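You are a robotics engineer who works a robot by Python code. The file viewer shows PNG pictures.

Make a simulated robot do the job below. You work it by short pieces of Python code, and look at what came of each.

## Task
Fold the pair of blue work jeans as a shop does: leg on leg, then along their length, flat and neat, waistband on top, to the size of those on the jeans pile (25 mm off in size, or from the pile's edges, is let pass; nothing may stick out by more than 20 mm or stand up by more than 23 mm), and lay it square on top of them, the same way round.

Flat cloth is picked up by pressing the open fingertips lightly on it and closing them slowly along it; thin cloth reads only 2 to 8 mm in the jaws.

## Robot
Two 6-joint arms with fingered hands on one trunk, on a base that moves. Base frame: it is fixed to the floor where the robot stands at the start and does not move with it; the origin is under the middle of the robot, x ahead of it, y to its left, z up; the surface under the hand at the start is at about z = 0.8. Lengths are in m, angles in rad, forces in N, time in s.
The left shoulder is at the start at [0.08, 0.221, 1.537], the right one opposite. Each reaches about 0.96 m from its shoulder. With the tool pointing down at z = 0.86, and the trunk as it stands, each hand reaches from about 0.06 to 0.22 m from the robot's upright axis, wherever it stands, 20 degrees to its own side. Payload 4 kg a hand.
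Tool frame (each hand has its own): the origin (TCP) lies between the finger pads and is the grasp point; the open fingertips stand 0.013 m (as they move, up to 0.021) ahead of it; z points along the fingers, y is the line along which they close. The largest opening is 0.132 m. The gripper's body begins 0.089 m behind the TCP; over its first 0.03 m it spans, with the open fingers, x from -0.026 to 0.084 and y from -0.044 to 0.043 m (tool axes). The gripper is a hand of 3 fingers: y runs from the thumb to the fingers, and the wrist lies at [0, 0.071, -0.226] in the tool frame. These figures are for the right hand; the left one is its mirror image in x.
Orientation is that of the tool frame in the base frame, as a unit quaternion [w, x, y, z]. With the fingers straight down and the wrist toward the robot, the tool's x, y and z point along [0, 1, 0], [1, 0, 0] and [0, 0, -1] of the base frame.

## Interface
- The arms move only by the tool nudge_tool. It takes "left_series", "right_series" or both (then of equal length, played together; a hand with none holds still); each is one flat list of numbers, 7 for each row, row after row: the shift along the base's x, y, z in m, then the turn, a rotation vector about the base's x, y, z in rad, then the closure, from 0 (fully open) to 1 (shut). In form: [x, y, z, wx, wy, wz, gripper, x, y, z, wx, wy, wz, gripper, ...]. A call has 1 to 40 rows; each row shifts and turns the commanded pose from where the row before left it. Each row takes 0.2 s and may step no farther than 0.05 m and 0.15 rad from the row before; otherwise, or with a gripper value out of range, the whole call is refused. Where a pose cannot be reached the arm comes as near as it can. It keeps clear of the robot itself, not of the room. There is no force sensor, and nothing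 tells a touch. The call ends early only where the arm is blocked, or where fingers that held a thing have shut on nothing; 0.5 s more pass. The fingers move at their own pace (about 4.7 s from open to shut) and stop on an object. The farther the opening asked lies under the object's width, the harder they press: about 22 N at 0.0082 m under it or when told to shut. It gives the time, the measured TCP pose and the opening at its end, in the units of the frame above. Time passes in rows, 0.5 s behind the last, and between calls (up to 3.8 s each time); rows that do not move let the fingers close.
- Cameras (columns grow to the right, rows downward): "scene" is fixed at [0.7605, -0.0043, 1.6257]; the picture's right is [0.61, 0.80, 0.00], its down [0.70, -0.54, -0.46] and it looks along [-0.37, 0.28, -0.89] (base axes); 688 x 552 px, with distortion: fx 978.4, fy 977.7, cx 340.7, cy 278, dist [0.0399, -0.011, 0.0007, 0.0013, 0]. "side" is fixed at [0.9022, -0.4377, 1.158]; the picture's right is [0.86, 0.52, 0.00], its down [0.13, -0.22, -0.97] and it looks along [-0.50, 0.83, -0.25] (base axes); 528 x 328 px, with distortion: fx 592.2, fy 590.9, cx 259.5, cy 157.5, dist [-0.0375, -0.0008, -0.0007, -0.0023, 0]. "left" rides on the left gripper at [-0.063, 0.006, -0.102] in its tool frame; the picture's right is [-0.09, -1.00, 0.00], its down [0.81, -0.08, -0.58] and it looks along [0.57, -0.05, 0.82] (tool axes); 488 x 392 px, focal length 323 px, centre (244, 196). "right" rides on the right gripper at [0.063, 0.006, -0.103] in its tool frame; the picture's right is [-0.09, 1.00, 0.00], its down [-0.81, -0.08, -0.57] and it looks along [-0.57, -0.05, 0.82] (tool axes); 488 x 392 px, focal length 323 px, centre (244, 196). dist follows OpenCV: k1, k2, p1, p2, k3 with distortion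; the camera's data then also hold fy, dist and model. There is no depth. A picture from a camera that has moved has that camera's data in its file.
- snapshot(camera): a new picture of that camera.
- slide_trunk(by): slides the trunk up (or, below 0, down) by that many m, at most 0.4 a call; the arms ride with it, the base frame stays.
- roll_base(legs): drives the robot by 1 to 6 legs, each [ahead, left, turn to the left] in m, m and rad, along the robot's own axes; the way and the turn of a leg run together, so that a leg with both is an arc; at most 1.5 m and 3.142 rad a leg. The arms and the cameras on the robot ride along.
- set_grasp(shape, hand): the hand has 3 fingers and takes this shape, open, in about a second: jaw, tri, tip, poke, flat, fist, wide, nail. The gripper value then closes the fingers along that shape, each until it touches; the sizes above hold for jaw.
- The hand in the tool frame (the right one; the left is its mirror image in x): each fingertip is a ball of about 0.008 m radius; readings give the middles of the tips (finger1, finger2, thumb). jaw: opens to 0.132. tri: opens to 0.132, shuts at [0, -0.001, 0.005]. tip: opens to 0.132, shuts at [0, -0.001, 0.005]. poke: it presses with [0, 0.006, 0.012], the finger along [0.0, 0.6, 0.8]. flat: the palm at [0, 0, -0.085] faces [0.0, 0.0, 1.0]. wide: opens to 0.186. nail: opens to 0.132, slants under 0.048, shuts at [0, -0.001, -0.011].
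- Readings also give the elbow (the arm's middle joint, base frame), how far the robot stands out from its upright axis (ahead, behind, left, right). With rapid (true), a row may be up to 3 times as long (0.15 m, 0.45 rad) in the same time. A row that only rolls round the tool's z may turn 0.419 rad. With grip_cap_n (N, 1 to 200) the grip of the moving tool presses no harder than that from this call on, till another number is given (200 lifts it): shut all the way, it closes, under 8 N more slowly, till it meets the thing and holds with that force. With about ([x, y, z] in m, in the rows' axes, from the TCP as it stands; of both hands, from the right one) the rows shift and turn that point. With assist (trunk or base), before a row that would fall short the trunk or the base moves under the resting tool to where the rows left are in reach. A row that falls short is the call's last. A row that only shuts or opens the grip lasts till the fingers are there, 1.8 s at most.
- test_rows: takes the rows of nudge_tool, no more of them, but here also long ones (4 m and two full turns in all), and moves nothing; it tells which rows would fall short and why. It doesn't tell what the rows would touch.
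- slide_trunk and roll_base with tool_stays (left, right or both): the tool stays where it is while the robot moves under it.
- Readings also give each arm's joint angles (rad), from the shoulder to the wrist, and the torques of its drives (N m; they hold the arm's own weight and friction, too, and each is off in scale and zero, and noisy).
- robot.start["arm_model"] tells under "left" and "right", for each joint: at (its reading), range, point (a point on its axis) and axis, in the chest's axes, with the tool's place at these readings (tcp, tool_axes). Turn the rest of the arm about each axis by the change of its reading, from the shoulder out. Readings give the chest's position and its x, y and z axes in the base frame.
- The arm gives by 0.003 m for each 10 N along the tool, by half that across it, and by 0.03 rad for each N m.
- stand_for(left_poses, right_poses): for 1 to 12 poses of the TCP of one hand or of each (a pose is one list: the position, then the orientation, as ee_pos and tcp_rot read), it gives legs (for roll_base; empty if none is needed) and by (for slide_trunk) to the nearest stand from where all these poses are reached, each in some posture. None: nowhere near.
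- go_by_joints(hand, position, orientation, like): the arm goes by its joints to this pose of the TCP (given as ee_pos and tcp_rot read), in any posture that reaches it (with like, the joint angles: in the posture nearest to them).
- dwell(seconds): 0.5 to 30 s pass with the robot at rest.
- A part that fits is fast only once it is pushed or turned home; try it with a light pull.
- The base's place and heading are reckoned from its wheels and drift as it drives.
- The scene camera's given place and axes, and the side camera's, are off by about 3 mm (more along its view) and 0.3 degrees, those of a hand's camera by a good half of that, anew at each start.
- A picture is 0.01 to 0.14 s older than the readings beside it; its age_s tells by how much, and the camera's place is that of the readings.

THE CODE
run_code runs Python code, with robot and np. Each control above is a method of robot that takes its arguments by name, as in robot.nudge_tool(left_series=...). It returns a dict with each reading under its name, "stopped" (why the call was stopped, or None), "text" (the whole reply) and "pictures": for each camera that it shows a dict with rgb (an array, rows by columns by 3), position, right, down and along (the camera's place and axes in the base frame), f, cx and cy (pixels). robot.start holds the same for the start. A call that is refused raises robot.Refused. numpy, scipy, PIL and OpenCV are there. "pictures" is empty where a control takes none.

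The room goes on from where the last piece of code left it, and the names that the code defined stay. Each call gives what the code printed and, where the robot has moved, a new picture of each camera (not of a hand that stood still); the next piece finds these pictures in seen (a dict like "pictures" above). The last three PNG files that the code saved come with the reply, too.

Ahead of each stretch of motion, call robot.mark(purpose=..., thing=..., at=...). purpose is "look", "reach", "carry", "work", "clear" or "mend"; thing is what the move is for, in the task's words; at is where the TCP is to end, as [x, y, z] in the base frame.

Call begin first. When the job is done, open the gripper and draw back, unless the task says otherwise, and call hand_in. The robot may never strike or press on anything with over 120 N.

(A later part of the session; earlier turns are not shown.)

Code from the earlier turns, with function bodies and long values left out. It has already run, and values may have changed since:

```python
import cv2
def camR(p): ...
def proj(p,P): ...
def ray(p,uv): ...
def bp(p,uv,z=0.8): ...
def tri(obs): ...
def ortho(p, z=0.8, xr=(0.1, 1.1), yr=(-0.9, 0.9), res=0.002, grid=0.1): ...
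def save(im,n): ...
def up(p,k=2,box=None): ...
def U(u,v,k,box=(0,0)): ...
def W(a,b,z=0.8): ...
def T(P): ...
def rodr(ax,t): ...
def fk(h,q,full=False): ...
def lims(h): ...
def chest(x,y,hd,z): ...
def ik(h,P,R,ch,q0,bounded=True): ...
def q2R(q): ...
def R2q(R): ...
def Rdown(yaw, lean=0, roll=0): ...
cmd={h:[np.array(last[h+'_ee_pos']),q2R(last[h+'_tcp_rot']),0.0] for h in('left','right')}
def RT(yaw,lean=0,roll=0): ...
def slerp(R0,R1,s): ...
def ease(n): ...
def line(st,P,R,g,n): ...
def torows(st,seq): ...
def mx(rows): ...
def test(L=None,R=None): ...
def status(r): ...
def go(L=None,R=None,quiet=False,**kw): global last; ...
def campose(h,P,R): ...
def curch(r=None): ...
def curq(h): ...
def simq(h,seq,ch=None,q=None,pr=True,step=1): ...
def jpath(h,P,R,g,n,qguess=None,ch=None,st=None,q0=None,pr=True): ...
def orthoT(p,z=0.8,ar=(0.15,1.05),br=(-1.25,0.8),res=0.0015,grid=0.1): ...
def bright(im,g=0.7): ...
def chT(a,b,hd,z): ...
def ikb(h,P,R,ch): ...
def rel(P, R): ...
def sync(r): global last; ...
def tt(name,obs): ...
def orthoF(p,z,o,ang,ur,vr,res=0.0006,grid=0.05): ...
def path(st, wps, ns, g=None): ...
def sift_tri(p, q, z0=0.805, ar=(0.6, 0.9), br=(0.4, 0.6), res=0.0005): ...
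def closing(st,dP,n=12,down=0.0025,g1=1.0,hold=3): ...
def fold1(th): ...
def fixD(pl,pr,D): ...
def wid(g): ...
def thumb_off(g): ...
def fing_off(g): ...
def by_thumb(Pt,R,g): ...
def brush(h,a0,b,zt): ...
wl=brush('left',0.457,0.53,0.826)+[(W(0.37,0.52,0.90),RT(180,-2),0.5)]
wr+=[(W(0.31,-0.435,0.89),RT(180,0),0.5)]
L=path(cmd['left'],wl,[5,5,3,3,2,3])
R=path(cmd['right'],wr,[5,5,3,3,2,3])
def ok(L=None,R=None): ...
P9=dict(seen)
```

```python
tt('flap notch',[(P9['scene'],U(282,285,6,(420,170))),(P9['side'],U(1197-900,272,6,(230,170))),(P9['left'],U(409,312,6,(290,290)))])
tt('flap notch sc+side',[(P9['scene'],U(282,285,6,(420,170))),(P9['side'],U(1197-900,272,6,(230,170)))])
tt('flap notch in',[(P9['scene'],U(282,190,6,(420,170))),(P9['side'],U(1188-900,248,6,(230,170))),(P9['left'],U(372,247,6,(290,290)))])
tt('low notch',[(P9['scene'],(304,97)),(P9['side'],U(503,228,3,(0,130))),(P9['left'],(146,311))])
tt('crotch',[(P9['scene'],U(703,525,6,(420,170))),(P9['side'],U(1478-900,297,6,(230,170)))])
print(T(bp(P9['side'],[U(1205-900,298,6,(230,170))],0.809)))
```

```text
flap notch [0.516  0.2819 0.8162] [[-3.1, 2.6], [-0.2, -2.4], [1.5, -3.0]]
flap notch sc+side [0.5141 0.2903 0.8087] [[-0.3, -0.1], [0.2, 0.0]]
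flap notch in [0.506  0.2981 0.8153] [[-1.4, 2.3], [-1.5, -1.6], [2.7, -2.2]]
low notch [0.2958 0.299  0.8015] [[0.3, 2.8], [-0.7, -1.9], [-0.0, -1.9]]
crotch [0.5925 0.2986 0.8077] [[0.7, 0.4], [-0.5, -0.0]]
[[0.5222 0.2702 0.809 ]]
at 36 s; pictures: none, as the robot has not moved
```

```python
def margin(h,q): lo,hi=lims(h); return np.minimum(q-lo,hi-q).min()
keys=[('left',(0.49,0.31,0.823),180,5,2.8),('left',(0.41,0.31,0.90),180,-10,2.8),('left',(0.32,0.31,0.835),180,-25,2.5),
      ('right',(0.41,-0.2,0.823),195,5,2.8),('right',(0.30,-0.2,0.835),195,-10,2.8),
      ('right',(0.40,-0.46,0.815),270,0,1),('right',(0.40,-0.46,0.83),270,-30,1),('right',(0.40,-0.15,1.08),270,0,1.8),('right',(0.40,0.15,0.84),270,30,2.4),
      ('left',(0.48,0.56,0.815),90,0,1),('left',(0.48,0.56,0.83),90,-30,1),('left',(0.48,0.2,1.13),90,0,1.8),('left',(0.48,-0.15,0.86),90,30,2.4)]
for ba,bb,cz in [(0.06,0,1.45),(0.0,0,1.45),(-0.06,0,1.42),(-0.06,0,1.5),(-0.1,0,1.42)]:
    ch=chT(ba,bb,0,cz); print(ba,bb,cz)
    for h,p,yaw,lean,q7 in keys:
        q,e=ik(h,W(*p),RT(yaw,lean),ch,np.array([0,0.3,1.6,0.2,-1.4,q7]))
        print('   ',h,p,yaw,lean,q.round(2),'e %.3f m %.2f'%(e,margin(h,q)))
```

```text
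0.06 0 1.45
    left (0.49, 0.31, 0.823) 180 5 [ 0.3  -0.19  1.81  0.19 -1.04  2.8 ] e 0.000 m 0.20
    left (0.41, 0.31, 0.9) 180 -10 [ 0.52 -0.55  2.22  0.49 -0.94  2.49] e 0.000 m 0.34
    left (0.32, 0.31, 0.835) 180 -25 [ 1.38 -0.74  2.01  1.19 -1.28  1.37] e 0.000 m 0.42
    right (0.41, -0.2, 0.823) 195 5 [-0.04 -0.44  2.    0.15 -0.97  2.87] e 0.000 m 0.13
    right (0.3, -0.2, 0.835) 195 -10 [ 0.13 -0.88  2.15  0.61 -0.53  2.34] e 0.000 m 0.27
    right (0.4, -0.46, 0.815) 270 0 [ 0.86  0.02  1.54  0.48 -2.01  0.84] e 0.017 m 0.00
    right (0.4, -0.46, 0.83) 270 -30 [ 1.01  0.79  0.03  0.57 -2.01  0.47] e 0.034 m 0.00
    right (0.4, -0.15, 1.08) 270 0 [-0.03 -0.21  2.56  0.81 -2.01  2.12] e 0.030 m 0.00
    right (0.4, 0.15, 0.84) 270 30 [-1.03  0.32  1.26  0.09 -1.43  2.59] e 0.000 m 0.41
    left (0.48, 0.56, 0.815) 90 0 [ 0.88  0.46  0.95  0.45 -1.95  0.74] e 0.000 m 0.06
    left (0.48, 0.56, 0.83) 90 -30 [ 0.99  0.83  0.21  0.62 -1.98  0.55] e 0.031 m 0.02
    left (0.48, 0.2, 1.13) 90 0 [ 0.17  0.01  2.44  0.93 -2.01  2.11] e 0.067 m 0.00
    left (0.48, -0.15, 0.86) 90 30 [-0.9   0.45  1.11  0.11 -1.43  2.46] e 0.000 m 0.54
0.0 0 1.45
    left (0.49, 0.31, 0.823) 180 5 [ 0.25 -0.04  1.66  0.16 -1.03  2.85] e 0.000 m 0.15
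    left (0.41, 0.31, 0.9) 180 -10 [ 0.39 -0.39  2.13  0.37 -0.94  2.66] e 0.000 m 0.34
    left (0.32, 0.31, 0.835) 180 -25 [ 0.86 -0.67  1.98  1.21 -0.83  1.62] e 0.000 m 0.48
    right (0.41, -0.2, 0.823) 195 5 [-0.03 -0.28  1.88  0.15 -1.02  2.87] e 0.000 m 0.13
    right (0.3, -0.2, 0.835) 195 -10 [ 0.06 -0.72  2.11  0.44 -0.59  2.56] e 0.000 m 0.43
    right (0.4, -0.46, 0.815) 270 0 [ 0.77  0.17  1.37  0.53 -2.01  0.92] e 0.001 m 0.00
    right (0.4, -0.46, 0.83) 270 -30 [ 0.92  0.83  0.03  0.66 -1.98  0.53] e 0.015 m 0.00
    right (0.4, -0.15, 1.08) 270 0 [-0.01 -0.05  2.4   0.83 -2.01  2.12] e 0.031 m 0.00
    right (0.4, 0.15, 0.84) 270 30 [-0.93  0.42  1.1   0.11 -1.38  2.49] e 0.000 m 0.52
    left (0.48, 0.56, 0.815) 90 0 [ 0.8   0.64  0.65  0.47 -1.8   0.76] e 0.000 m 0.20
    left (0.48, 0.56, 0.83) 90 -30 [ 0.91  0.85  0.21  0.69 -1.89  0.61] e 0.049 m 0.11
    left (0.48, 0.2, 1.13) 90 0 [ 0.15  0.18  2.24  0.94 -2.01  2.11] e 0.059 m 0.00
    left (0.48, -0.15, 0.86) 90 30 [-0.82  0.6   0.87  0.13 -1.35  2.37] e 0.000 m 0.64
-0.06 0 1.42
    left (0.49, 0.31, 0.823) 180 5 [ 0.21  0.12  1.56  0.14 -1.09  2.9 ] e 0.000 m 0.10
    left (0.41, 0.31, 0.9) 180 -10 [ 0.31 -0.22  2.09  0.28 -1.04  2.79] e 0.000 m 0.21
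    left (0.32, 0.31, 0.835) 180 -25 [ 0.58 -0.57  2.03  0.97 -0.65  2.  ] e 0.000 m 0.53
    right (0.41, -0.2, 0.823) 195 5 [-0.03 -0.12  1.83  0.15 -1.12  2.88] e 0.000 m 0.12
    right (0.3, -0.2, 0.835) 195 -10 [ 0.04 -0.57  2.14  0.34 -0.75  2.69] e 0.000 m 0.31
    right (0.4, -0.46, 0.815) 270 0 [ 0.69  0.29  1.29  0.58 -2.01  1.02] e 0.000 m 0.00
    right (0.4, -0.46, 0.83) 270 -30 [ 0.83  0.9   0.03  0.75 -1.96  0.63] e 0.008 m 0.00
    right (0.4, -0.15, 1.08) 270 0 [ 0.01  0.14  2.26  0.87 -2.01  2.17] e 0.040 m 0.00
    right (0.4, 0.15, 0.84) 270 30 [-0.84  0.54  0.99  0.12 -1.41  2.4 ] e 0.000 m 0.60
    left (0.48, 0.56, 0.815) 90 0 [ 0.73  0.91  0.21  0.5  -1.62  0.74] e 0.002 m 0.18
    left (0.48, 0.56, 0.83) 90 -30 [ 0.84  0.91  0.21  0.76 -1.86  0.69] e 0.059 m 0.15
    left (0.48, 0.2, 1.13) 90 0 [ 0.15  0.38  2.05  0.97 -2.01  2.15] e 0.059 m 0.00
    left (0.48, -0.15, 0.86) 90 30 [-0.75  0.77  0.64  0.14 -1.3   2.29] e 0.000 m 0.61
-0.06 0 1.5
    left (0.49, 0.31, 0.823) 180 5 [ 0.21  0.14  1.3   0.16 -0.85  2.86] e 0.000 m 0.14
    left (0.41, 0.31, 0.9) 180 -10 [ 0.31 -0.24  1.87  0.33 -0.81  2.7 ] e 0.000 m 0.30
    left (0.32, 0.31, 0.835) 180 -25 [ 0.58 -0.51  1.75  1.25 -0.55  1.66] e 0.000 m 0.65
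    right (0.41, -0.2, 0.823) 195 5 [-0.03 -0.1   1.57  0.17 -0.89  2.84] e 0.000 m 0.17
    right (0.3, -0.2, 0.835) 195 -10 [ 0.04 -0.52  1.87  0.45 -0.55  2.56] e 0.000 m 0.45
    right (0.4, -0.46, 0.815) 270 0 [ 0.69  0.35  0.97  0.53 -1.78  0.87] e 0.000 m 0.23
    right (0.4, -0.46, 0.83) 270 -30 [ 0.83  0.73  0.21  0.73 -1.85  0.6 ] e 0.023 m 0.16
    right (0.4, -0.15, 1.08) 270 0 [-0.    0.09  2.11  0.8  -2.01  2.01] e 0.007 m 0.00
    right (0.4, 0.15, 0.84) 270 30 [-0.84  0.67  0.53  0.13 -1.07  2.36] e 0.000 m 0.49
    left (0.48, 0.56, 0.815) 90 0 [ 0.73  0.81  0.21  0.5  -1.42  0.66] e 0.033 m 0.18
    left (0.48, 0.56, 0.83) 90 -30 [ 0.84  0.82  0.21  0.73 -1.69  0.61] e 0.089 m 0.18
    left (0.48, 0.2, 1.13) 90 0 [ 0.12  0.3   1.94  0.85 -2.01  1.98] e 0.031 m 0.00
    left (0.48, -0.15, 0.86) 90 30 [-0.74  0.88  0.21  0.17 -0.92  2.21] e 0.016 m 0.18
-0.1 0 1.42
    left (0.49, 0.31, 0.823) 180 5 [ 0.2   0.23  1.42  0.13 -1.05  2.92] e 0.000 m 0.08
    left (0.41, 0.31, 0.9) 180 -10 [ 0.28 -0.12  1.99  0.25 -1.03  2.83] e 0.000 m 0.17
    left (0.32, 0.31, 0.835) 180 -25 [ 0.47 -0.48  1.98  0.84 -0.58  2.18] e 0.000 m 0.58
    right (0.41, -0.2, 0.823) 195 5 [-0.02 -0.01  1.71  0.15 -1.11  2.88] e 0.000 m 0.13
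    right (0.3, -0.2, 0.835) 195 -10 [ 0.03 -0.46  2.07  0.31 -0.79  2.73] e 0.000 m 0.28
    right (0.4, -0.46, 0.815) 270 0 [ 0.64  0.39  1.15  0.58 -1.94  1.04] e 0.000 m 0.07
    right (0.4, -0.46, 0.83) 270 -30 [ 0.78  0.84  0.21  0.81 -1.97  0.73] e 0.004 m 0.04
    right (0.4, -0.15, 1.08) 270 0 [ 0.01  0.24  2.12  0.87 -2.01  2.15] e 0.035 m 0.00
    right (0.4, 0.15, 0.84) 270 30 [-0.79  0.66  0.8   0.13 -1.33  2.34] e 0.000 m 0.66
    left (0.48, 0.56, 0.815) 90 0 [ 0.69  0.93  0.21  0.52 -1.56  0.76] e 0.019 m 0.18
    left (0.48, 0.56, 0.83) 90 -30 [ 0.8   0.92  0.21  0.79 -1.79  0.72] e 0.074 m 0.18
    left (0.48, 0.2, 1.13) 90 0 [ 0.13  0.49  1.89  0.94 -2.01  2.11] e 0.050 m 0.00
    left (0.48, -0.15, 0.86) 90 30 [-0.7   1.    0.21  0.16 -1.08  2.2 ] e 0.007 m 0.18
at 36 s; pictures: none, as the robot has not moved
```

```python
def scan(h,p,yaw,lean,q7,stands,czs):
    print(h,p,yaw,lean)
    for ba,bb,hd in stands:
        o=''
        for cz in czs:
            q,e=ik(h,W(*p),RT(yaw,lean),chT(ba,bb,hd,cz),np.array([0.3,0.3,1.4,0.4,-1.5,q7]))
            o+=('%5.2f '%margin(h,q) if e<0.001 else '  --  ')
        print('   ',(ba,bb,hd),o)
czs=[1.35,1.40,1.44,1.48,1.52,1.56]; print(czs)
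stands=[(0.06,0,0),(0,0,0),(-0.06,0,0),(0.06,-0.15,0),(0,-0.15,0),(0.06,0.15,0),(0,0.15,0)]
scan('right',(0.40,-0.455,0.817),270,-8,1,stands,czs)
scan('right',(0.40,0.12,0.845),270,20,2.4,stands,czs)
scan('left',(0.48,0.55,0.817),90,-8,1,stands,czs)
scan('left',(0.48,-0.13,0.86),90,20,2.4,stands,czs)
```

```text
[1.35, 1.4, 1.44, 1.48, 1.52, 1.56]
right (0.4, -0.455, 0.817) 270 -8
    (0.06, 0, 0)   --    --    --    --   0.03  0.17 
    (0, 0, 0)   --    --    --   0.01  0.13  0.29 
    (-0.06, 0, 0)   --    --   0.00  0.11  0.26   --  
    (0.06, -0.15, 0)   --    --    --   0.07  0.16  0.26 
    (0, -0.15, 0)   --    --   0.04  0.13  0.22  0.33 
    (0.06, 0.15, 0)   --    --    --   0.07   --    --  
    (0, 0.15, 0)   --    --   0.05   --    --    --  
right (0.4, 0.12, 0.845) 270 20
    (0.06, 0, 0)  0.34  0.47  0.49  0.52  0.55  0.58 
    (0, 0, 0)  0.36  0.49  0.60  0.63  0.66  0.71 
    (-0.06, 0, 0)  0.39  0.52  0.63  0.73  0.78  0.60 
    (0.06, -0.15, 0)  0.32  0.35  0.37  0.40  0.42   --  
    (0, -0.15, 0)  0.42  0.45  0.48  0.40   --    --  
    (0.06, 0.15, 0)  0.24  0.38  0.49  0.61  0.72  0.83 
    (0, 0.15, 0)  0.22  0.36  0.47  0.58  0.70  0.81 
left (0.48, 0.55, 0.817) 90 -8
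    (0.06, 0, 0)   --    --    --   0.14   --    --  
    (0, 0, 0)   --    --   0.17   --    --    --  
    (-0.06, 0, 0)  0.02   --    --    --    --    --  
    (0.06, -0.15, 0)   --    --    --    --    --    --  
    (0, -0.15, 0)   --    --    --    --    --    --  
    (0.06, 0.15, 0)   --    --    --   0.06  0.17  0.30 
    (0, 0.15, 0)   --    --   0.05  0.15  0.28  0.27 
left (0.48, -0.13, 0.86) 90 20
    (0.06, 0, 0)  0.34  0.47  0.58  0.64  0.68  0.72 
    (0, 0, 0)  0.38  0.51  0.62  0.74  0.79  0.53 
    (-0.06, 0, 0)  0.44  0.58  0.70  0.68  0.21   --  
    (0.06, -0.15, 0)  0.19  0.32  0.43  0.54  0.66  0.78 
    (0, -0.15, 0)  0.20  0.34  0.44  0.56  0.67  0.80 
    (0.06, 0.15, 0)  0.44  0.48  0.51   --    --    --  
    (0, 0.15, 0)  0.55  0.43   --    --    --    --
at 36 s; pictures: none, as the robot has not moved
```

```python
def shifted(seq,dz): return [(p-[0,0,dz],R,g) for p,R,g in seq]
def emul(h,seq,dz,st=None):
    # test seq as if the trunk were dz higher
    st=st or cmd[h]; pre=line(cmd[h],st[0]-[0,0,dz],st[1],st[2],3); s=pre+shifted(seq,dz)
    r=robot.test_rows(**{h+'_series':torows(cmd[h],s[:40])}); print(r['text'].split('\n')[0])
bF=0.325
Rs=RT(180,18); gS=0.6
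w_in=[by_thumb(W(0.515,0.36,0.875),RT(180,12),gS),by_thumb(W(0.526,bF,0.835),Rs,gS),by_thumb(W(0.523,bF,0.819),Rs,gS),by_thumb(W(0.492,bF,0.819),Rs,gS)]
S1=path(cmd['left'],w_in,[7,3,2,4])
w_over=[(W(0.475,bF,0.865),RT(180,12),1),(W(0.415,bF,0.89),RT(180,-5),1),(W(0.35,bF,0.865),RT(180,-18),1),(W(0.318,bF,0.832),RT(180,-28),1)]
S2=path(list(S1[-1]),w_over,[3,3,3,3])
for dz_ in (0.18,0.25):
    ch=(curch()[0]+[0,0,dz_],curch()[1]); simq('left',S1+S2,ch=ch,step=4); emul('left',S1+S2,dz_)
```

```text
0 [ 0.98 -0.15  1.89  0.57 -1.35  2.15] 0.0000
4 [ 0.55 -0.13  1.88  0.29 -1.28  2.58] 0.0000
8 [ 0.31 -0.05  1.72  0.13 -1.27  2.82] 0.0000
12 [ 0.29 -0.04  1.63  0.11 -1.22  2.83] 0.0000
16 [ 0.32 -0.1   1.72  0.13 -1.22  2.81] 0.0000
20 [ 0.43 -0.34  2.02  0.3  -1.06  2.65] 0.0000
24 [ 0.96 -0.66  2.04  1.01 -0.95  1.74] 0.0000
27 [ 1.48 -0.66  1.85  1.24 -1.35  1.25] 0.0000
left hand would fall short: row 25, 26, 27, 28, 29, 30, 31 (row 25: the arm would meet the robot's body; short by 0.012 m and 0.052 rad; another posture of the arm reaches the last pose; with assist the robot looks for a place from which the rows are in reach)
0 [ 0.98 -0.14  1.68  0.61 -1.18  2.03] 0.0000
4 [ 0.55 -0.12  1.67  0.32 -1.08  2.51] 0.0000
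8 [ 0.31 -0.03  1.49  0.14 -1.07  2.79] 0.0000
12 [ 0.29 -0.    1.38  0.13 -1.01  2.8 ] 0.0000
16 [ 0.32 -0.07  1.49  0.15 -1.02  2.78] 0.0000
20 [ 0.43 -0.32  1.8   0.35 -0.87  2.58] 0.0000
24 [ 0.96 -0.59  1.79  1.14 -0.87  1.55] 0.0000
27 [ 1.48 -0.56  1.57  1.28 -1.29  1.08] 0.0000
left hand would fall short: row 25, 26, 27, 28, 29, 30, 31 (row 25: the arm would meet the robot's body; short by 0.005 m and 0.017 rad; another posture of the arm reaches the last pose; with assist the robot looks for a place from which the rows are in reach)
at 36 s; pictures: scene, side
```

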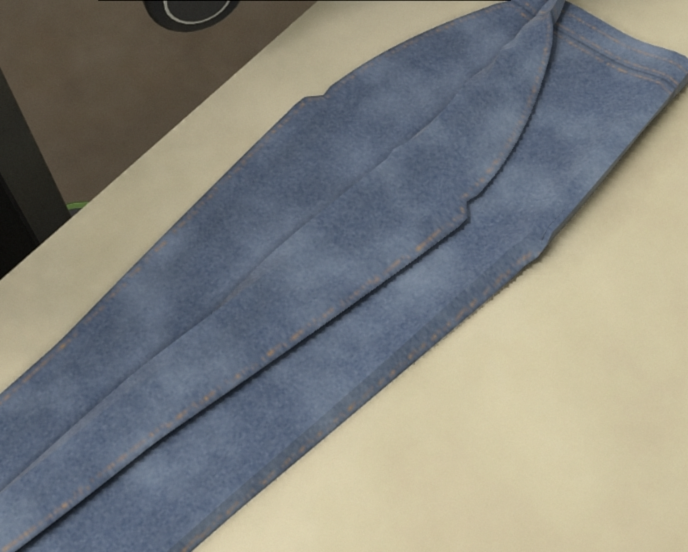

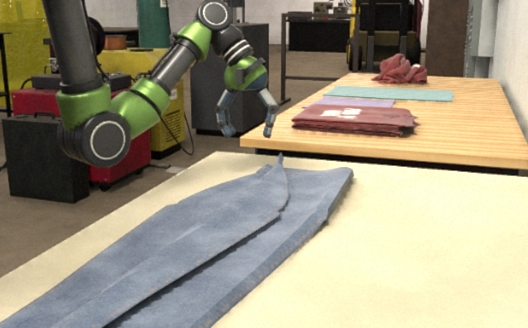

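```python
robot.mark(purpose='mend',thing='turned-back edge of the upper leg',at=list(w_in[-1][0]))
r=robot.roll_base(legs=[[-0.11,0,0]],tool_stays='both'); sync(r); print(r['stopped'])
r=robot.slide_trunk(by=0.20,tool_stays='both'); sync(r); status(r)
S1=path(cmd['left'],w_in,[7,3,2,4]); S2=path(list(S1[-1]),w_over,[3,3,3,3])
simq('left',S1+S2,step=4); ok(S1+S2)
```

```text
None
t 42.4 stopped None base [-0.0461, -0.0083, 0.214] chest [-0.0449, -0.0092, 1.4994]
left abz [0.3698 0.5204 0.8989] err [0. 0. 0.] rot [0. 0. 0.] w 0.0662 q [0.86, 0.035, 0.0, 1.637, 0.569, -1.203, 2.208] 
   tq [-0.59, 8.41, -0.03, 6.5, 0.35, 0.25, -0.17] tips [[-0.0126, 0.0408, 0.0047], [0.0115, 0.041, 0.0053], [0.0004, -0.042, 0.0039]]
right abz [ 0.3109 -0.4349  0.8898] err [0. 0. 0.] rot [0. 0. 0.] w 0.0662 q [0.801, -0.223, 0.0, 1.876, 0.527, -1.18, 2.251] 
   tq [0.26, 7.62, 0.0, 8.32, 0.05, 0.26, -0.13] tips [[0.012, 0.0409, 0.0048], [-0.0119, 0.0411, 0.0054], [0.0004, -0.0423, 0.0043]]
0 [ 0.75  0.05  1.64  0.49 -1.18  2.33] 0.0000
4 [ 0.42  0.13  1.53  0.23 -1.16  2.69] 0.0000
8 [ 0.24  0.25  1.31  0.11 -1.15  2.88] 0.0000
12 [ 0.23  0.27  1.19  0.09 -1.09  2.89] 0.0000
16 [ 0.24  0.19  1.33  0.11 -1.12  2.88] 0.0000
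20 [ 0.3  -0.07  1.72  0.22 -1.    2.79] 0.0000
24 [ 0.52 -0.43  1.87  0.78 -0.64  2.18] 0.0000
27 [ 0.72 -0.51  1.73  1.39 -0.67  1.49] 0.0000
L 28 (np.float64(0.0377), np.float64(0.099))
left hand would fall short: row 25, 26, 27, 28 (row 25: the arm would meet the robot's body; short by 0.009 m and 0.035 rad; the last pose is in reach with the trunk moved by 0.05 m; with assist the robot looks for a place from which the rows are in reach)
left hand would fall short: row 25, 26, 27, 28 (row 25: the arm would meet the robot's body; short by 0.009 m and 0.035 rad; the last pose is in reach with the trunk moved by 0.05 m; with assist the robot looks for a place from which the rows are in reach)
left fingertips at the last pose, as now bent (base frame): [[0.206, 0.39, 0.809], [0.211, 0.367, 0.809], [0.28, 0.394, 0.849]]
at 42 s; pictures: scene, side
```

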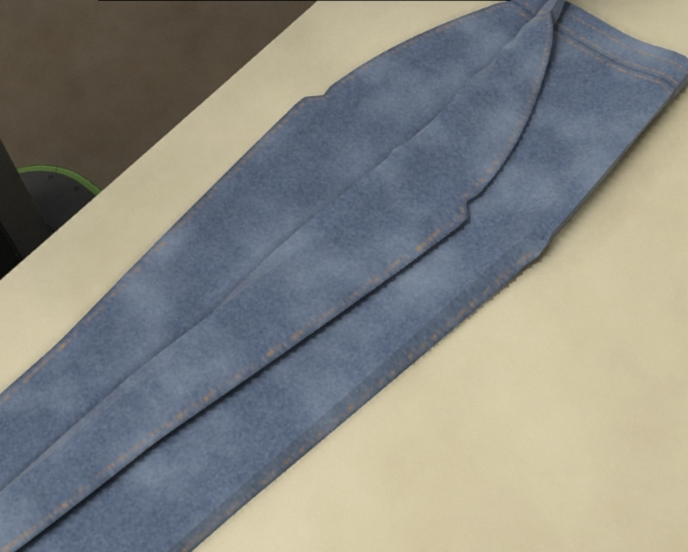

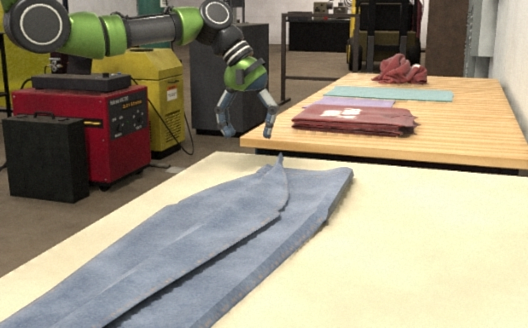

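```python
for le in (-10,-3):
    w_over=[(W(0.475,bF,0.865),RT(180,12),1),(W(0.415,bF,0.885),RT(180,3),1),(W(0.35,bF,0.862),RT(180,le/2),1),(W(0.312,bF,0.830),RT(180,le),1),(W(0.29,bF,0.835),RT(180,le),1),(W(0.29,bF+0.02,0.88),RT(180,0),1)]
    S2=path(list(S1[-1]),w_over,[3,3,3,3,2,3]); simq('left',S2,step=4,q=np.array([0.24,0.19,1.33,0.11,-1.12,2.88]))
    print(robot.test_rows(left_series=torows(cmd['left'],S1+S2))['text'].split('\n')[0])
```

```text
0 [ 0.24  0.19  1.33  0.11 -1.12  2.88] 0.0000
4 [ 0.28 -0.01  1.67  0.18 -1.09  2.82] 0.0000
8 [ 0.43 -0.34  1.87  0.4  -0.84  2.55] 0.0000
12 [ 0.58 -0.47  1.84  0.69 -0.72  2.18] 0.0000
16 [ 0.59 -0.41  2.    0.43 -1.02  2.44] 0.0000
left hand would fall short: row 28, 29, 30 (row 28: the arm would meet the robot's body; short by 0.013 m and 0.035 rad; the last pose is in reach with the trunk moved by 0.05 m; with assist the robot looks for a place from which the rows are in reach)
0 [ 0.24  0.19  1.33  0.11 -1.12  2.88] 0.0000
4 [ 0.28 -0.01  1.67  0.18 -1.09  2.82] 0.0000
8 [ 0.41 -0.31  1.86  0.34 -0.91  2.62] 0.0000
12 [ 0.51 -0.42  1.85  0.48 -0.81  2.4 ] 0.0000
16 [ 0.59 -0.41  2.    0.43 -1.02  2.44] 0.0000
left hand would fall short: row 29, 30 (row 29: the arm would meet the robot's body; short by 0.008 m and 0.0 rad; the last pose is in reach with the trunk moved by 0.05 m; with assist the robot looks for a place from which the rows are in reach)
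at 42 s; pictures: scene, side
```

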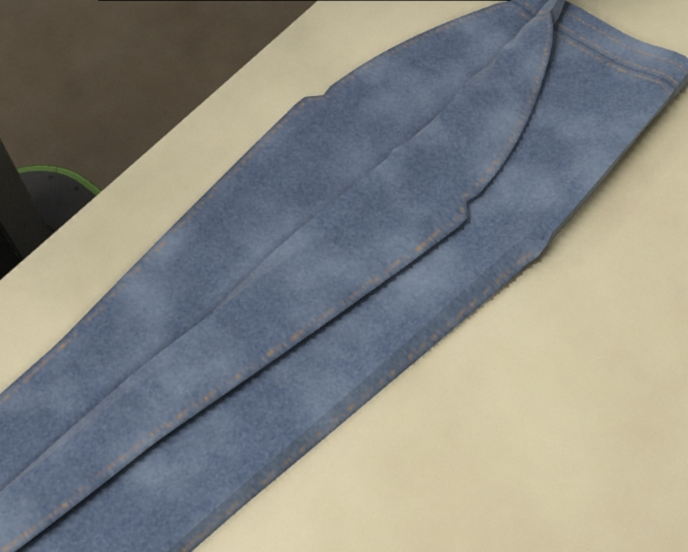

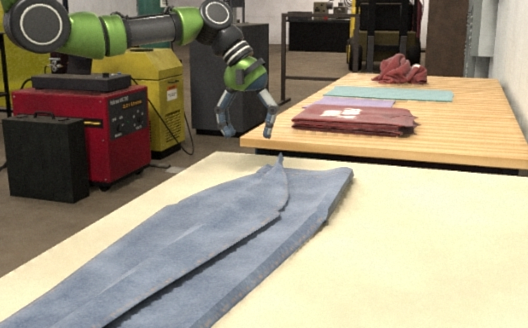

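```python
S=path(cmd['left'],w_in[:2],[7,3])
r=go(L=S)
P10=dict(seen)
```

```text
t 44.8 stopped None base [-0.0461, -0.0083, 0.214] chest [-0.0434, -0.0094, 1.4993]
left abz [0.4934 0.3249 0.8503] err [-0.0002 -0.0001  0.0006] rot [-0.001 -0.    -0.001] w 0.0522 q [0.225, 0.26, 0.0, 1.25, 0.094, -1.133, 2.894] 
   tq [-0.76, 12.28, -0.19, 6.73, 0.03, 0.19, -0.15] tips [[-0.0116, 0.0341, 0.0048], [0.0121, 0.0342, 0.0051], [-0.0004, -0.0348, 0.004]]
right abz [ 0.3114 -0.4351  0.8903] err [ 0.0005 -0.0002  0.0005] rot [0. 0. 0.] w 0.0662 q [0.803, -0.223, 0.0, 1.88, 0.529, -1.183, 2.251] 
   tq [0.28, 7.28, -0.72, 7.47, 0.15, 0.24, -0.13] tips [[0.012, 0.0409, 0.0048], [-0.0119, 0.0411, 0.0054], [0.0004, -0.0423, 0.0043]]
at 45 s; pictures: scene, left, side
```

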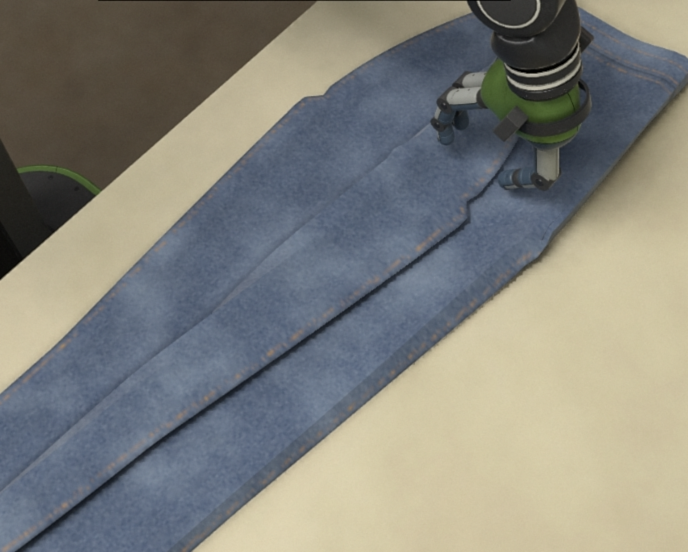

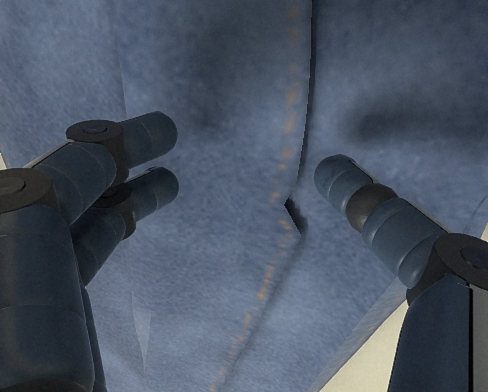

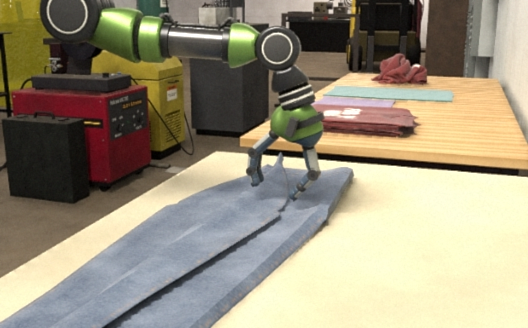

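```python
tt('notch in',[(P9['left'],U(372,247,6,(290,290))),(P10['left'],(284,204))])
tt('notch out',[(P9['left'],U(409,312,6,(290,290))),(P10['left'],(302,237))])
for nm,ar,br in [('under',(0.515,0.55),(0.35,0.40)),('flap',(0.45,0.50),(0.33,0.40)),('flap2',(0.46,0.50),(0.24,0.32))]:
    zs,c=sift_tri(P9['left'],P10['left'],0.817,ar,br); print(nm,zs[c.argmax()].round(4),c.round(2))
for z in (0.815,0.818,0.821): print(T(bp(P10['left'],[(284,204),(302,237),(299,170),(307,100)],z)).round(4).tolist())
```

```text
notch in [0.3592 0.585  1.0031] [[-10351.6, 16.7], [-10284.0, -10.3]]
notch out [0.3589 0.5857 1.0034] [[-10357.8, 11.3], [-10302.0, -8.0]]
under 0.824 [0.91 0.92 0.92 0.92 0.92 0.92 0.92 0.92 0.92 0.91 0.9  0.92 0.93 0.94 0.95 0.95 0.94 0.95 0.95 0.95 0.94 0.94 0.94 0.94 0.94]
flap 0.826 [0.76 0.76 0.76 0.77 0.79 0.8  0.79 0.8  0.8  0.8  0.8  0.81 0.82 0.82 0.83 0.83 0.83 0.83 0.83 0.83 0.85 0.86 0.86 0.85 0.85]
flap2 0.828 [0.72 0.73 0.73 0.73 0.73 0.73 0.73 0.72 0.72 0.72 0.73 0.73 0.74 0.73 0.73 0.73 0.72 0.71 0.75 0.81 0.81 0.8  0.8  0.81 0.81]
[[0.408, 0.4486, 0.815], [0.4276, 0.4179, 0.815], [0.4133, 0.4775, 0.815], [0.4086, 0.5248, 0.815]]
[[0.4073, 0.4507, 0.818], [0.4265, 0.4205, 0.818], [0.4124, 0.4792, 0.818], [0.4078, 0.5258, 0.818]]
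[[0.4065, 0.4529, 0.821], [0.4254, 0.4232, 0.821], [0.4116, 0.4809, 0.821], [0.407, 0.5267, 0.821]]
at 45 s; pictures: none, as the robot has not moved
```

```python
P10=dict(seen)
tt('notch in',[(P9['left'],U(372,247,6,(290,290))),(P10['left'],(284,204))])
tt('notch out',[(P9['left'],U(409,312,6,(290,290))),(P10['left'],(302,237))])
for nm,ar,br in [('under',(0.515,0.535),(0.34,0.37)),('flap',(0.45,0.50),(0.33,0.38)),('flap2',(0.475,0.505),(0.24,0.32))]:
    zs,c=sift_tri(P9['left'],P10['left'],0.817,ar,br); print(nm,zs[c.argmax()].round(4),c.round(2))
for z in (0.815,0.818,0.821): print(T(bp(P10['left'],[(284,204),(302,237),(299,170),(307,100)],z)).round(4).tolist())
```

```text
notch in [0.5057 0.2917 0.8136] [[0.1, -0.2], [-0.4, 0.3]]
notch out [0.5184 0.2731 0.8136] [[0.4, -0.6], [-1.1, 0.9]]
under 0.808 [ 0.15  0.25  0.46  0.56  0.34  0.06 -0.03 -0.01  0.03  0.06  0.09  0.13  0.12  0.06 -0.01 -0.02  0.07  0.15  0.14  0.12  0.11  0.09  0.   -0.03
  0.  ]
flap 0.807 [ 0.03  0.13  0.16  0.09  0.01 -0.02 -0.01  0.02  0.04  0.05  0.04  0.01 -0.01 -0.    0.04  0.08  0.07 -0.   -0.06 -0.08 -0.05 -0.    0.03  0.05
  0.  ]
flap2 0.816 [-0.02 -0.03 -0.08 -0.09 -0.06 -0.06 -0.07 -0.05  0.03  0.21  0.48  0.67  0.6   0.36  0.14  0.01 -0.05 -0.09 -0.1  -0.06 -0.    0.05  0.06  0.03
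 -0.01]
[[0.506, 0.2929, 0.815], [0.5188, 0.2751, 0.815], [0.5097, 0.314, 0.815], [0.5068, 0.3467, 0.815]]
[[0.5063, 0.295, 0.818], [0.5188, 0.2776, 0.818], [0.5099, 0.3156, 0.818], [0.5071, 0.3476, 0.818]]
[[0.5066, 0.2972, 0.821], [0.5188, 0.2801, 0.821], [0.5101, 0.3173, 0.821], [0.5073, 0.3485, 0.821]]
at 45 s; pictures: none, as the robot has not moved
```

```python
bF=0.31
wp=[by_thumb(W(0.526,bF,0.8185),Rs,0.6),by_thumb(W(0.505,bF,0.8172),Rs,0.6),by_thumb(W(0.42,bF,0.8175),Rs,0.45)]
S=path(cmd['left'],wp,[3,2,7])
if ok(S):
    robot.mark(purpose='mend',thing='turned-back edge of the upper leg: roll it out',at=list(S[-1][0]))
    r=go(L=S)
```

```text
L 12 (np.float64(0.0155), np.float64(0.0))
every row is in reach
t 47.8 stopped None base [-0.0461, -0.0083, 0.214] chest [-0.0441, -0.0096, 1.4993]
left abz [0.3786 0.31   0.8366] err [ 0.0004 -0.      0.0013] rot [-0.    -0.006 -0.004] w 0.0731 q [0.257, -0.058, 0.0, 1.595, 0.108, -1.162, 2.861] 
   tq [-0.75, 6.18, 0.08, 5.87, -0.27, -0.32, -0.11] tips [[-0.0124, 0.0436, 0.0051], [0.0124, 0.0438, 0.0048], [0.0003, -0.0459, 0.0044]]
right abz [ 0.3113 -0.4352  0.8903] err [ 0.0004 -0.0003  0.0005] rot [0. 0. 0.] w 0.0662 q [0.801, -0.223, 0.0, 1.878, 0.527, -1.182, 2.253] 
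   tq [-0.01, 7.04, -0.3, 7.2, 0.13, 0.34, -0.16] tips [[0.012, 0.0409, 0.0048], [-0.0119, 0.0411, 0.0054], [0.0004, -0.0423, 0.0043]]
at 48 s; pictures: scene, left, side
```

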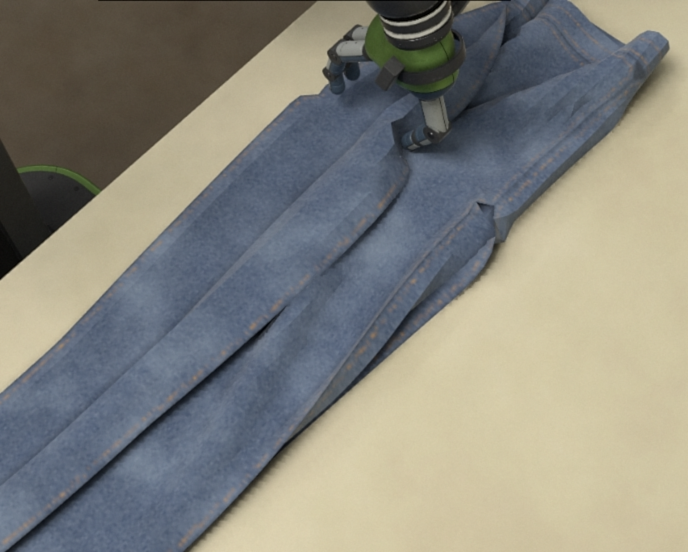

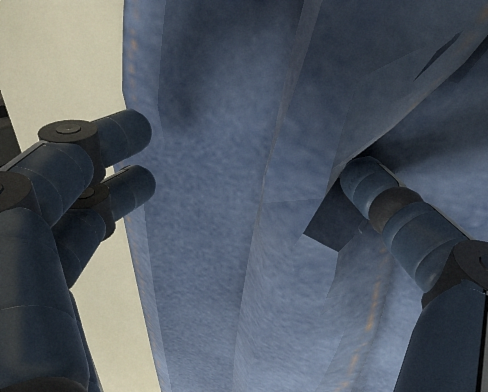

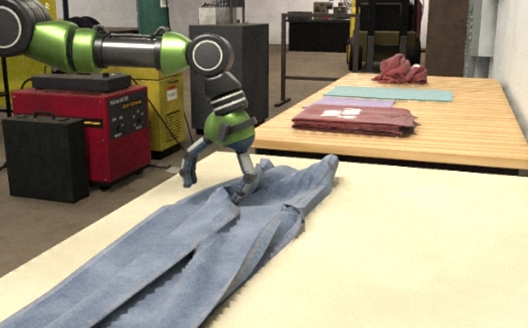

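```python
P11=dict(seen)
save(orthoT(P11['scene'],0.812,(0.2,0.7),(-0.25,0.7),0.0008,0.05),'a.png')
save(up(P11['scene'],3,(250,0,688,400)),'b.png')
save(np.vstack([up(P11['side'],4,(80,130,400,328)),cv2.resize(bright(P11['left']['rgb']),(1280,1028))]),'c.png')
```

```text
at 48 s; pictures: a.png, b.png, c.png
```

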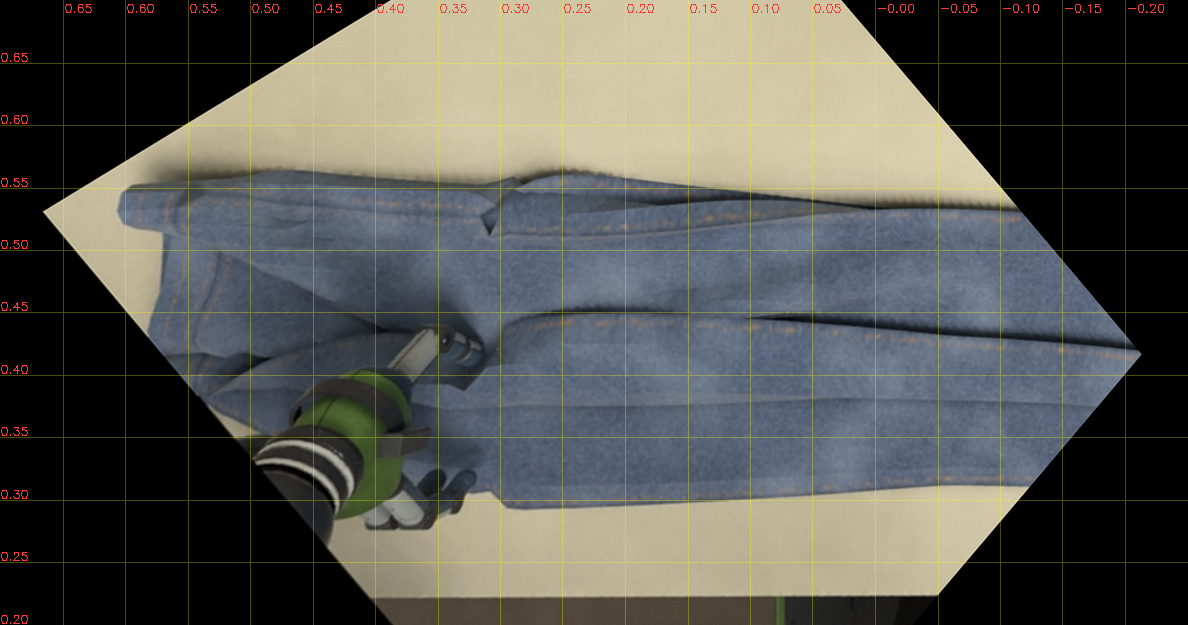

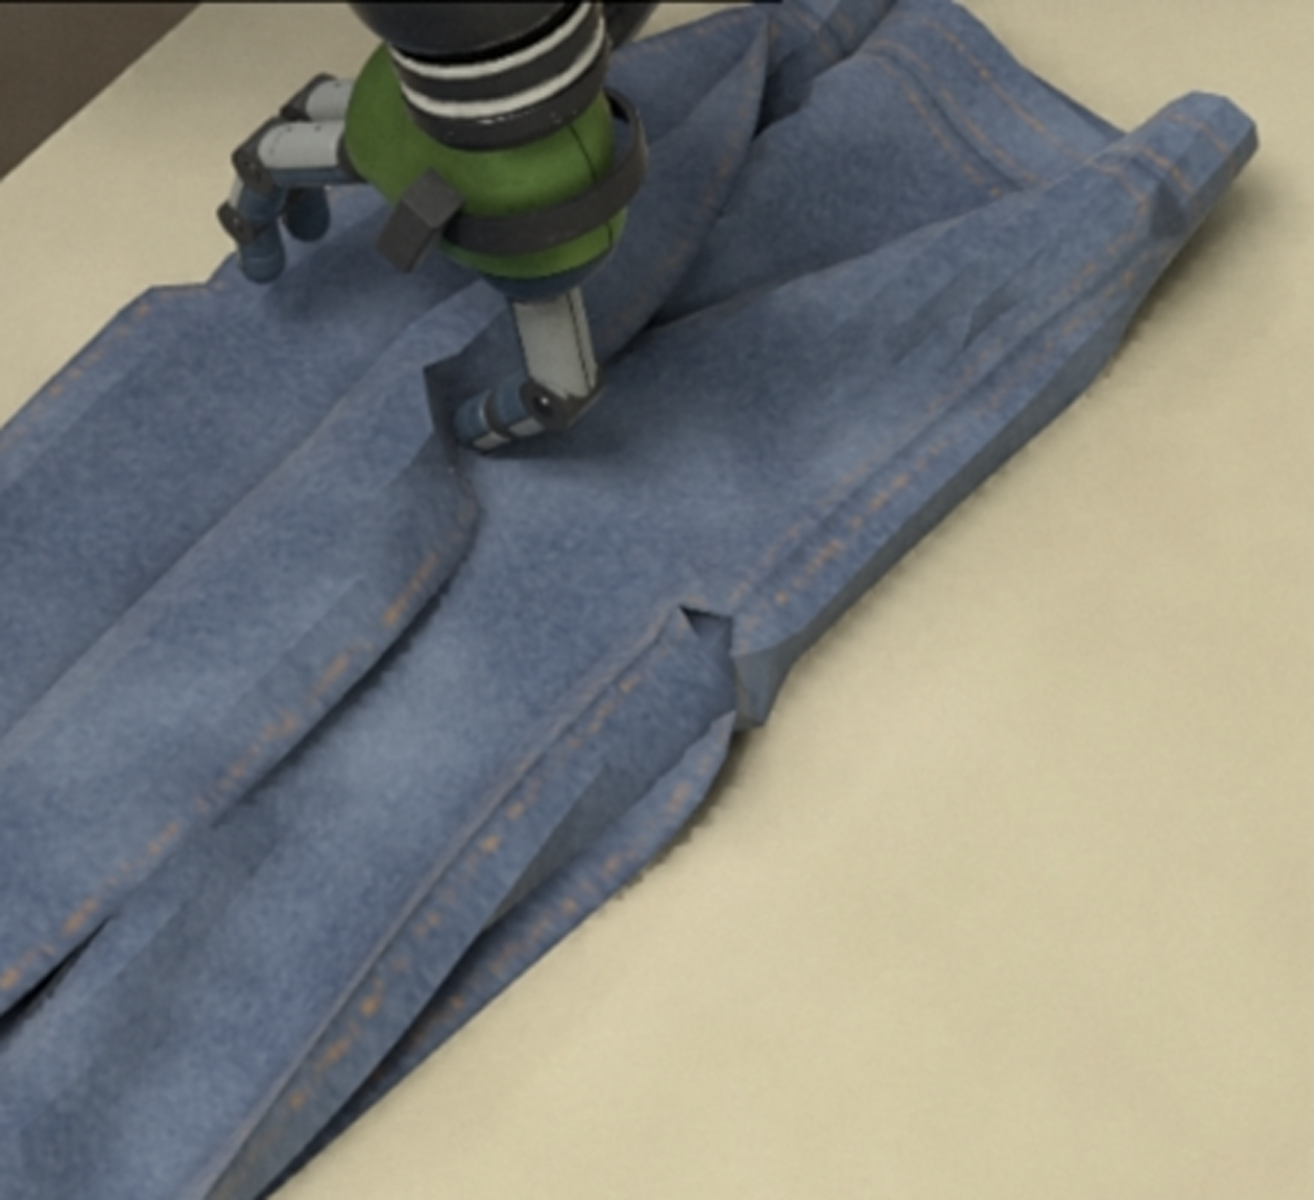

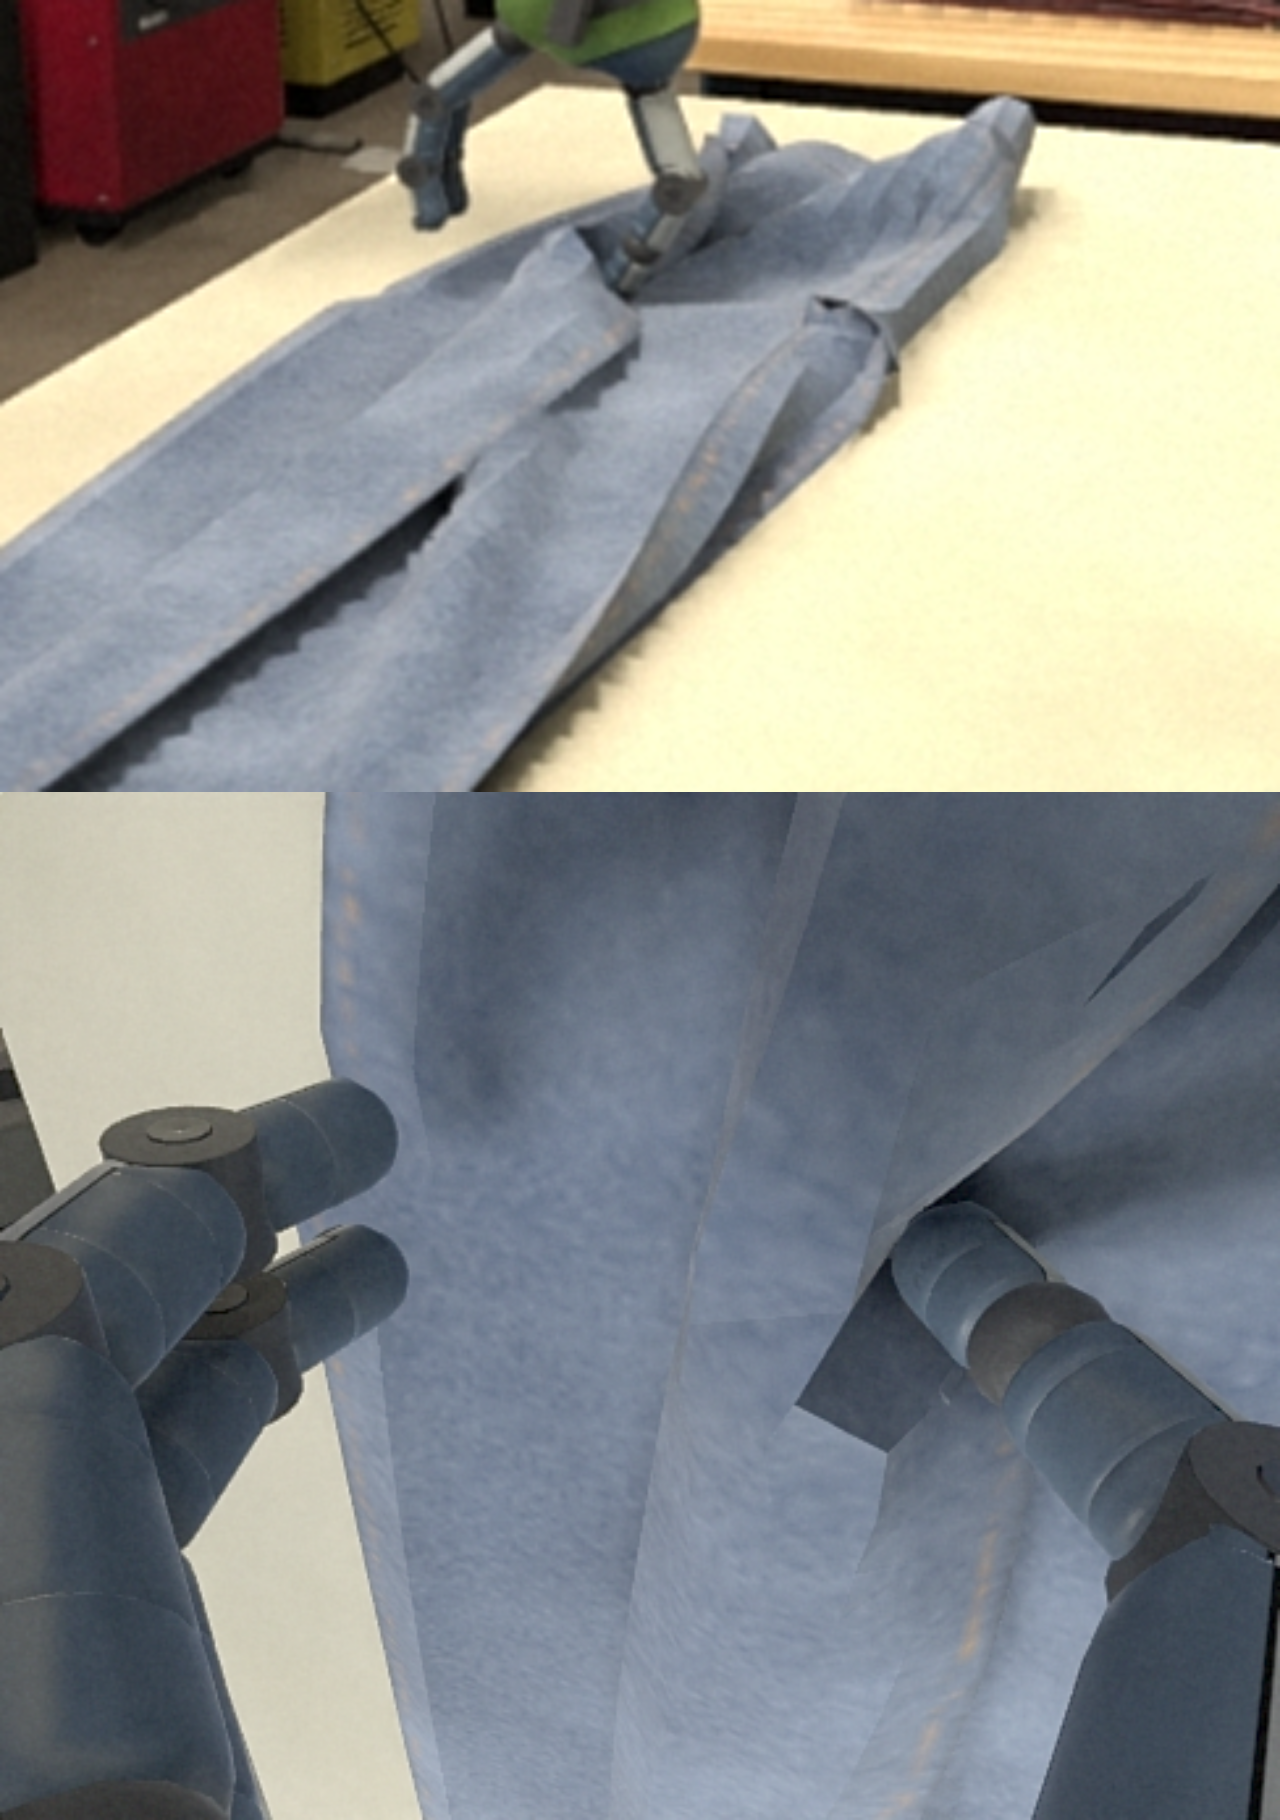

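```python
S=path(cmd['left'],[by_thumb(W(0.47,bF,0.8175),Rs,0.45),by_thumb(W(0.515,bF,0.8175),Rs,0.45)],[5,5])
robot.mark(purpose='mend',thing='upper leg: draw it back',at=list(S[-1][0]))
r=go(L=S)
```

```text
t 50.3 stopped None base [-0.0461, -0.0083, 0.214] chest [-0.0439, -0.0095, 1.4993]
left abz [0.4732 0.3098 0.8359] err [-0.     -0.0002  0.0006] rot [-0.002 -0.002 -0.003] w 0.072 q [0.202, 0.199, 0.0, 1.288, 0.087, -1.11, 2.915] 
   tq [-1.03, 11.94, -0.19, 6.12, -0.1, 0.21, -0.08] tips [[-0.0124, 0.0436, 0.0051], [0.0124, 0.0438, 0.0048], [0.0006, -0.0454, 0.0041]]
right abz [ 0.3105 -0.4352  0.89  ] err [-0.0004 -0.0003  0.0002] rot [0. 0. 0.] w 0.0662 q [0.805, -0.225, 0.0, 1.88, 0.529, -1.182, 2.25] 
   tq [0.32, 7.65, -0.15, 7.63, 0.09, 0.45, -0.1] tips [[0.012, 0.0409, 0.0048], [-0.0119, 0.0411, 0.0054], [0.0004, -0.0423, 0.0043]]
at 50 s; pictures: scene, left, side
```

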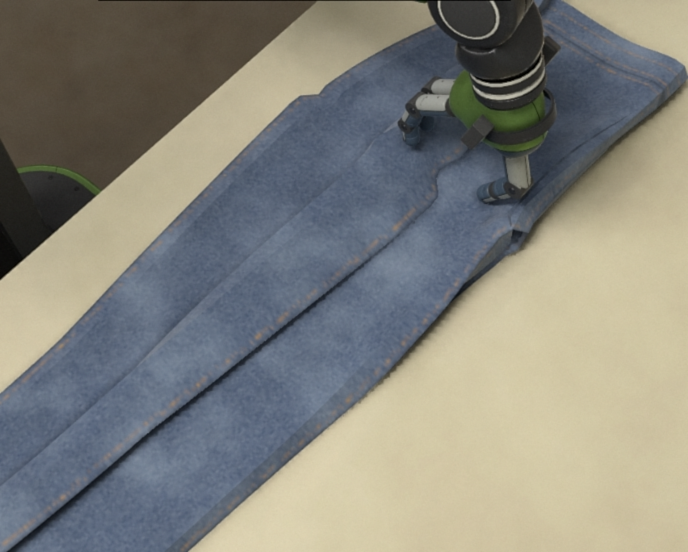

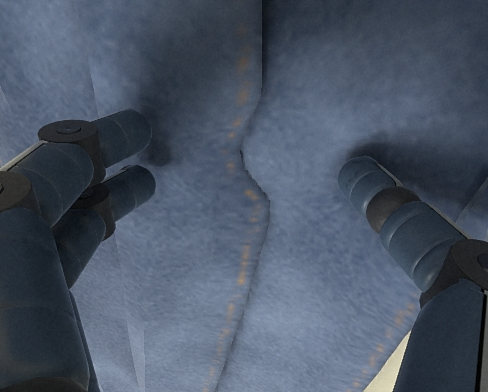

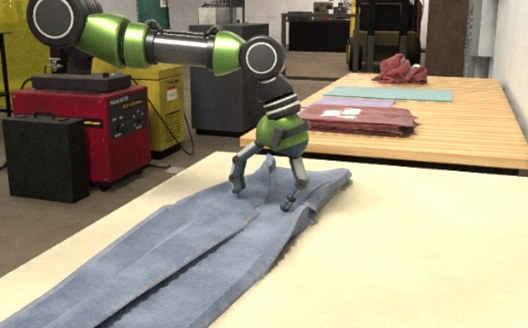

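```python
P12=dict(seen)
save(np.vstack([orthoT(P9['scene'],0.812,(0.25,0.65),(-0.25,0.7),0.0008,0.05),orthoT(P12['scene'],0.812,(0.25,0.65),(-0.25,0.7),0.0008,0.05)]),'a.png')
save(up(P12['scene'],3,(250,0,688,400)),'b.png')
save(up(P12['side'],4,(80,130,400,328)),'c.png')
```

```text
at 50 s; pictures: a.png, b.png, c.png
```

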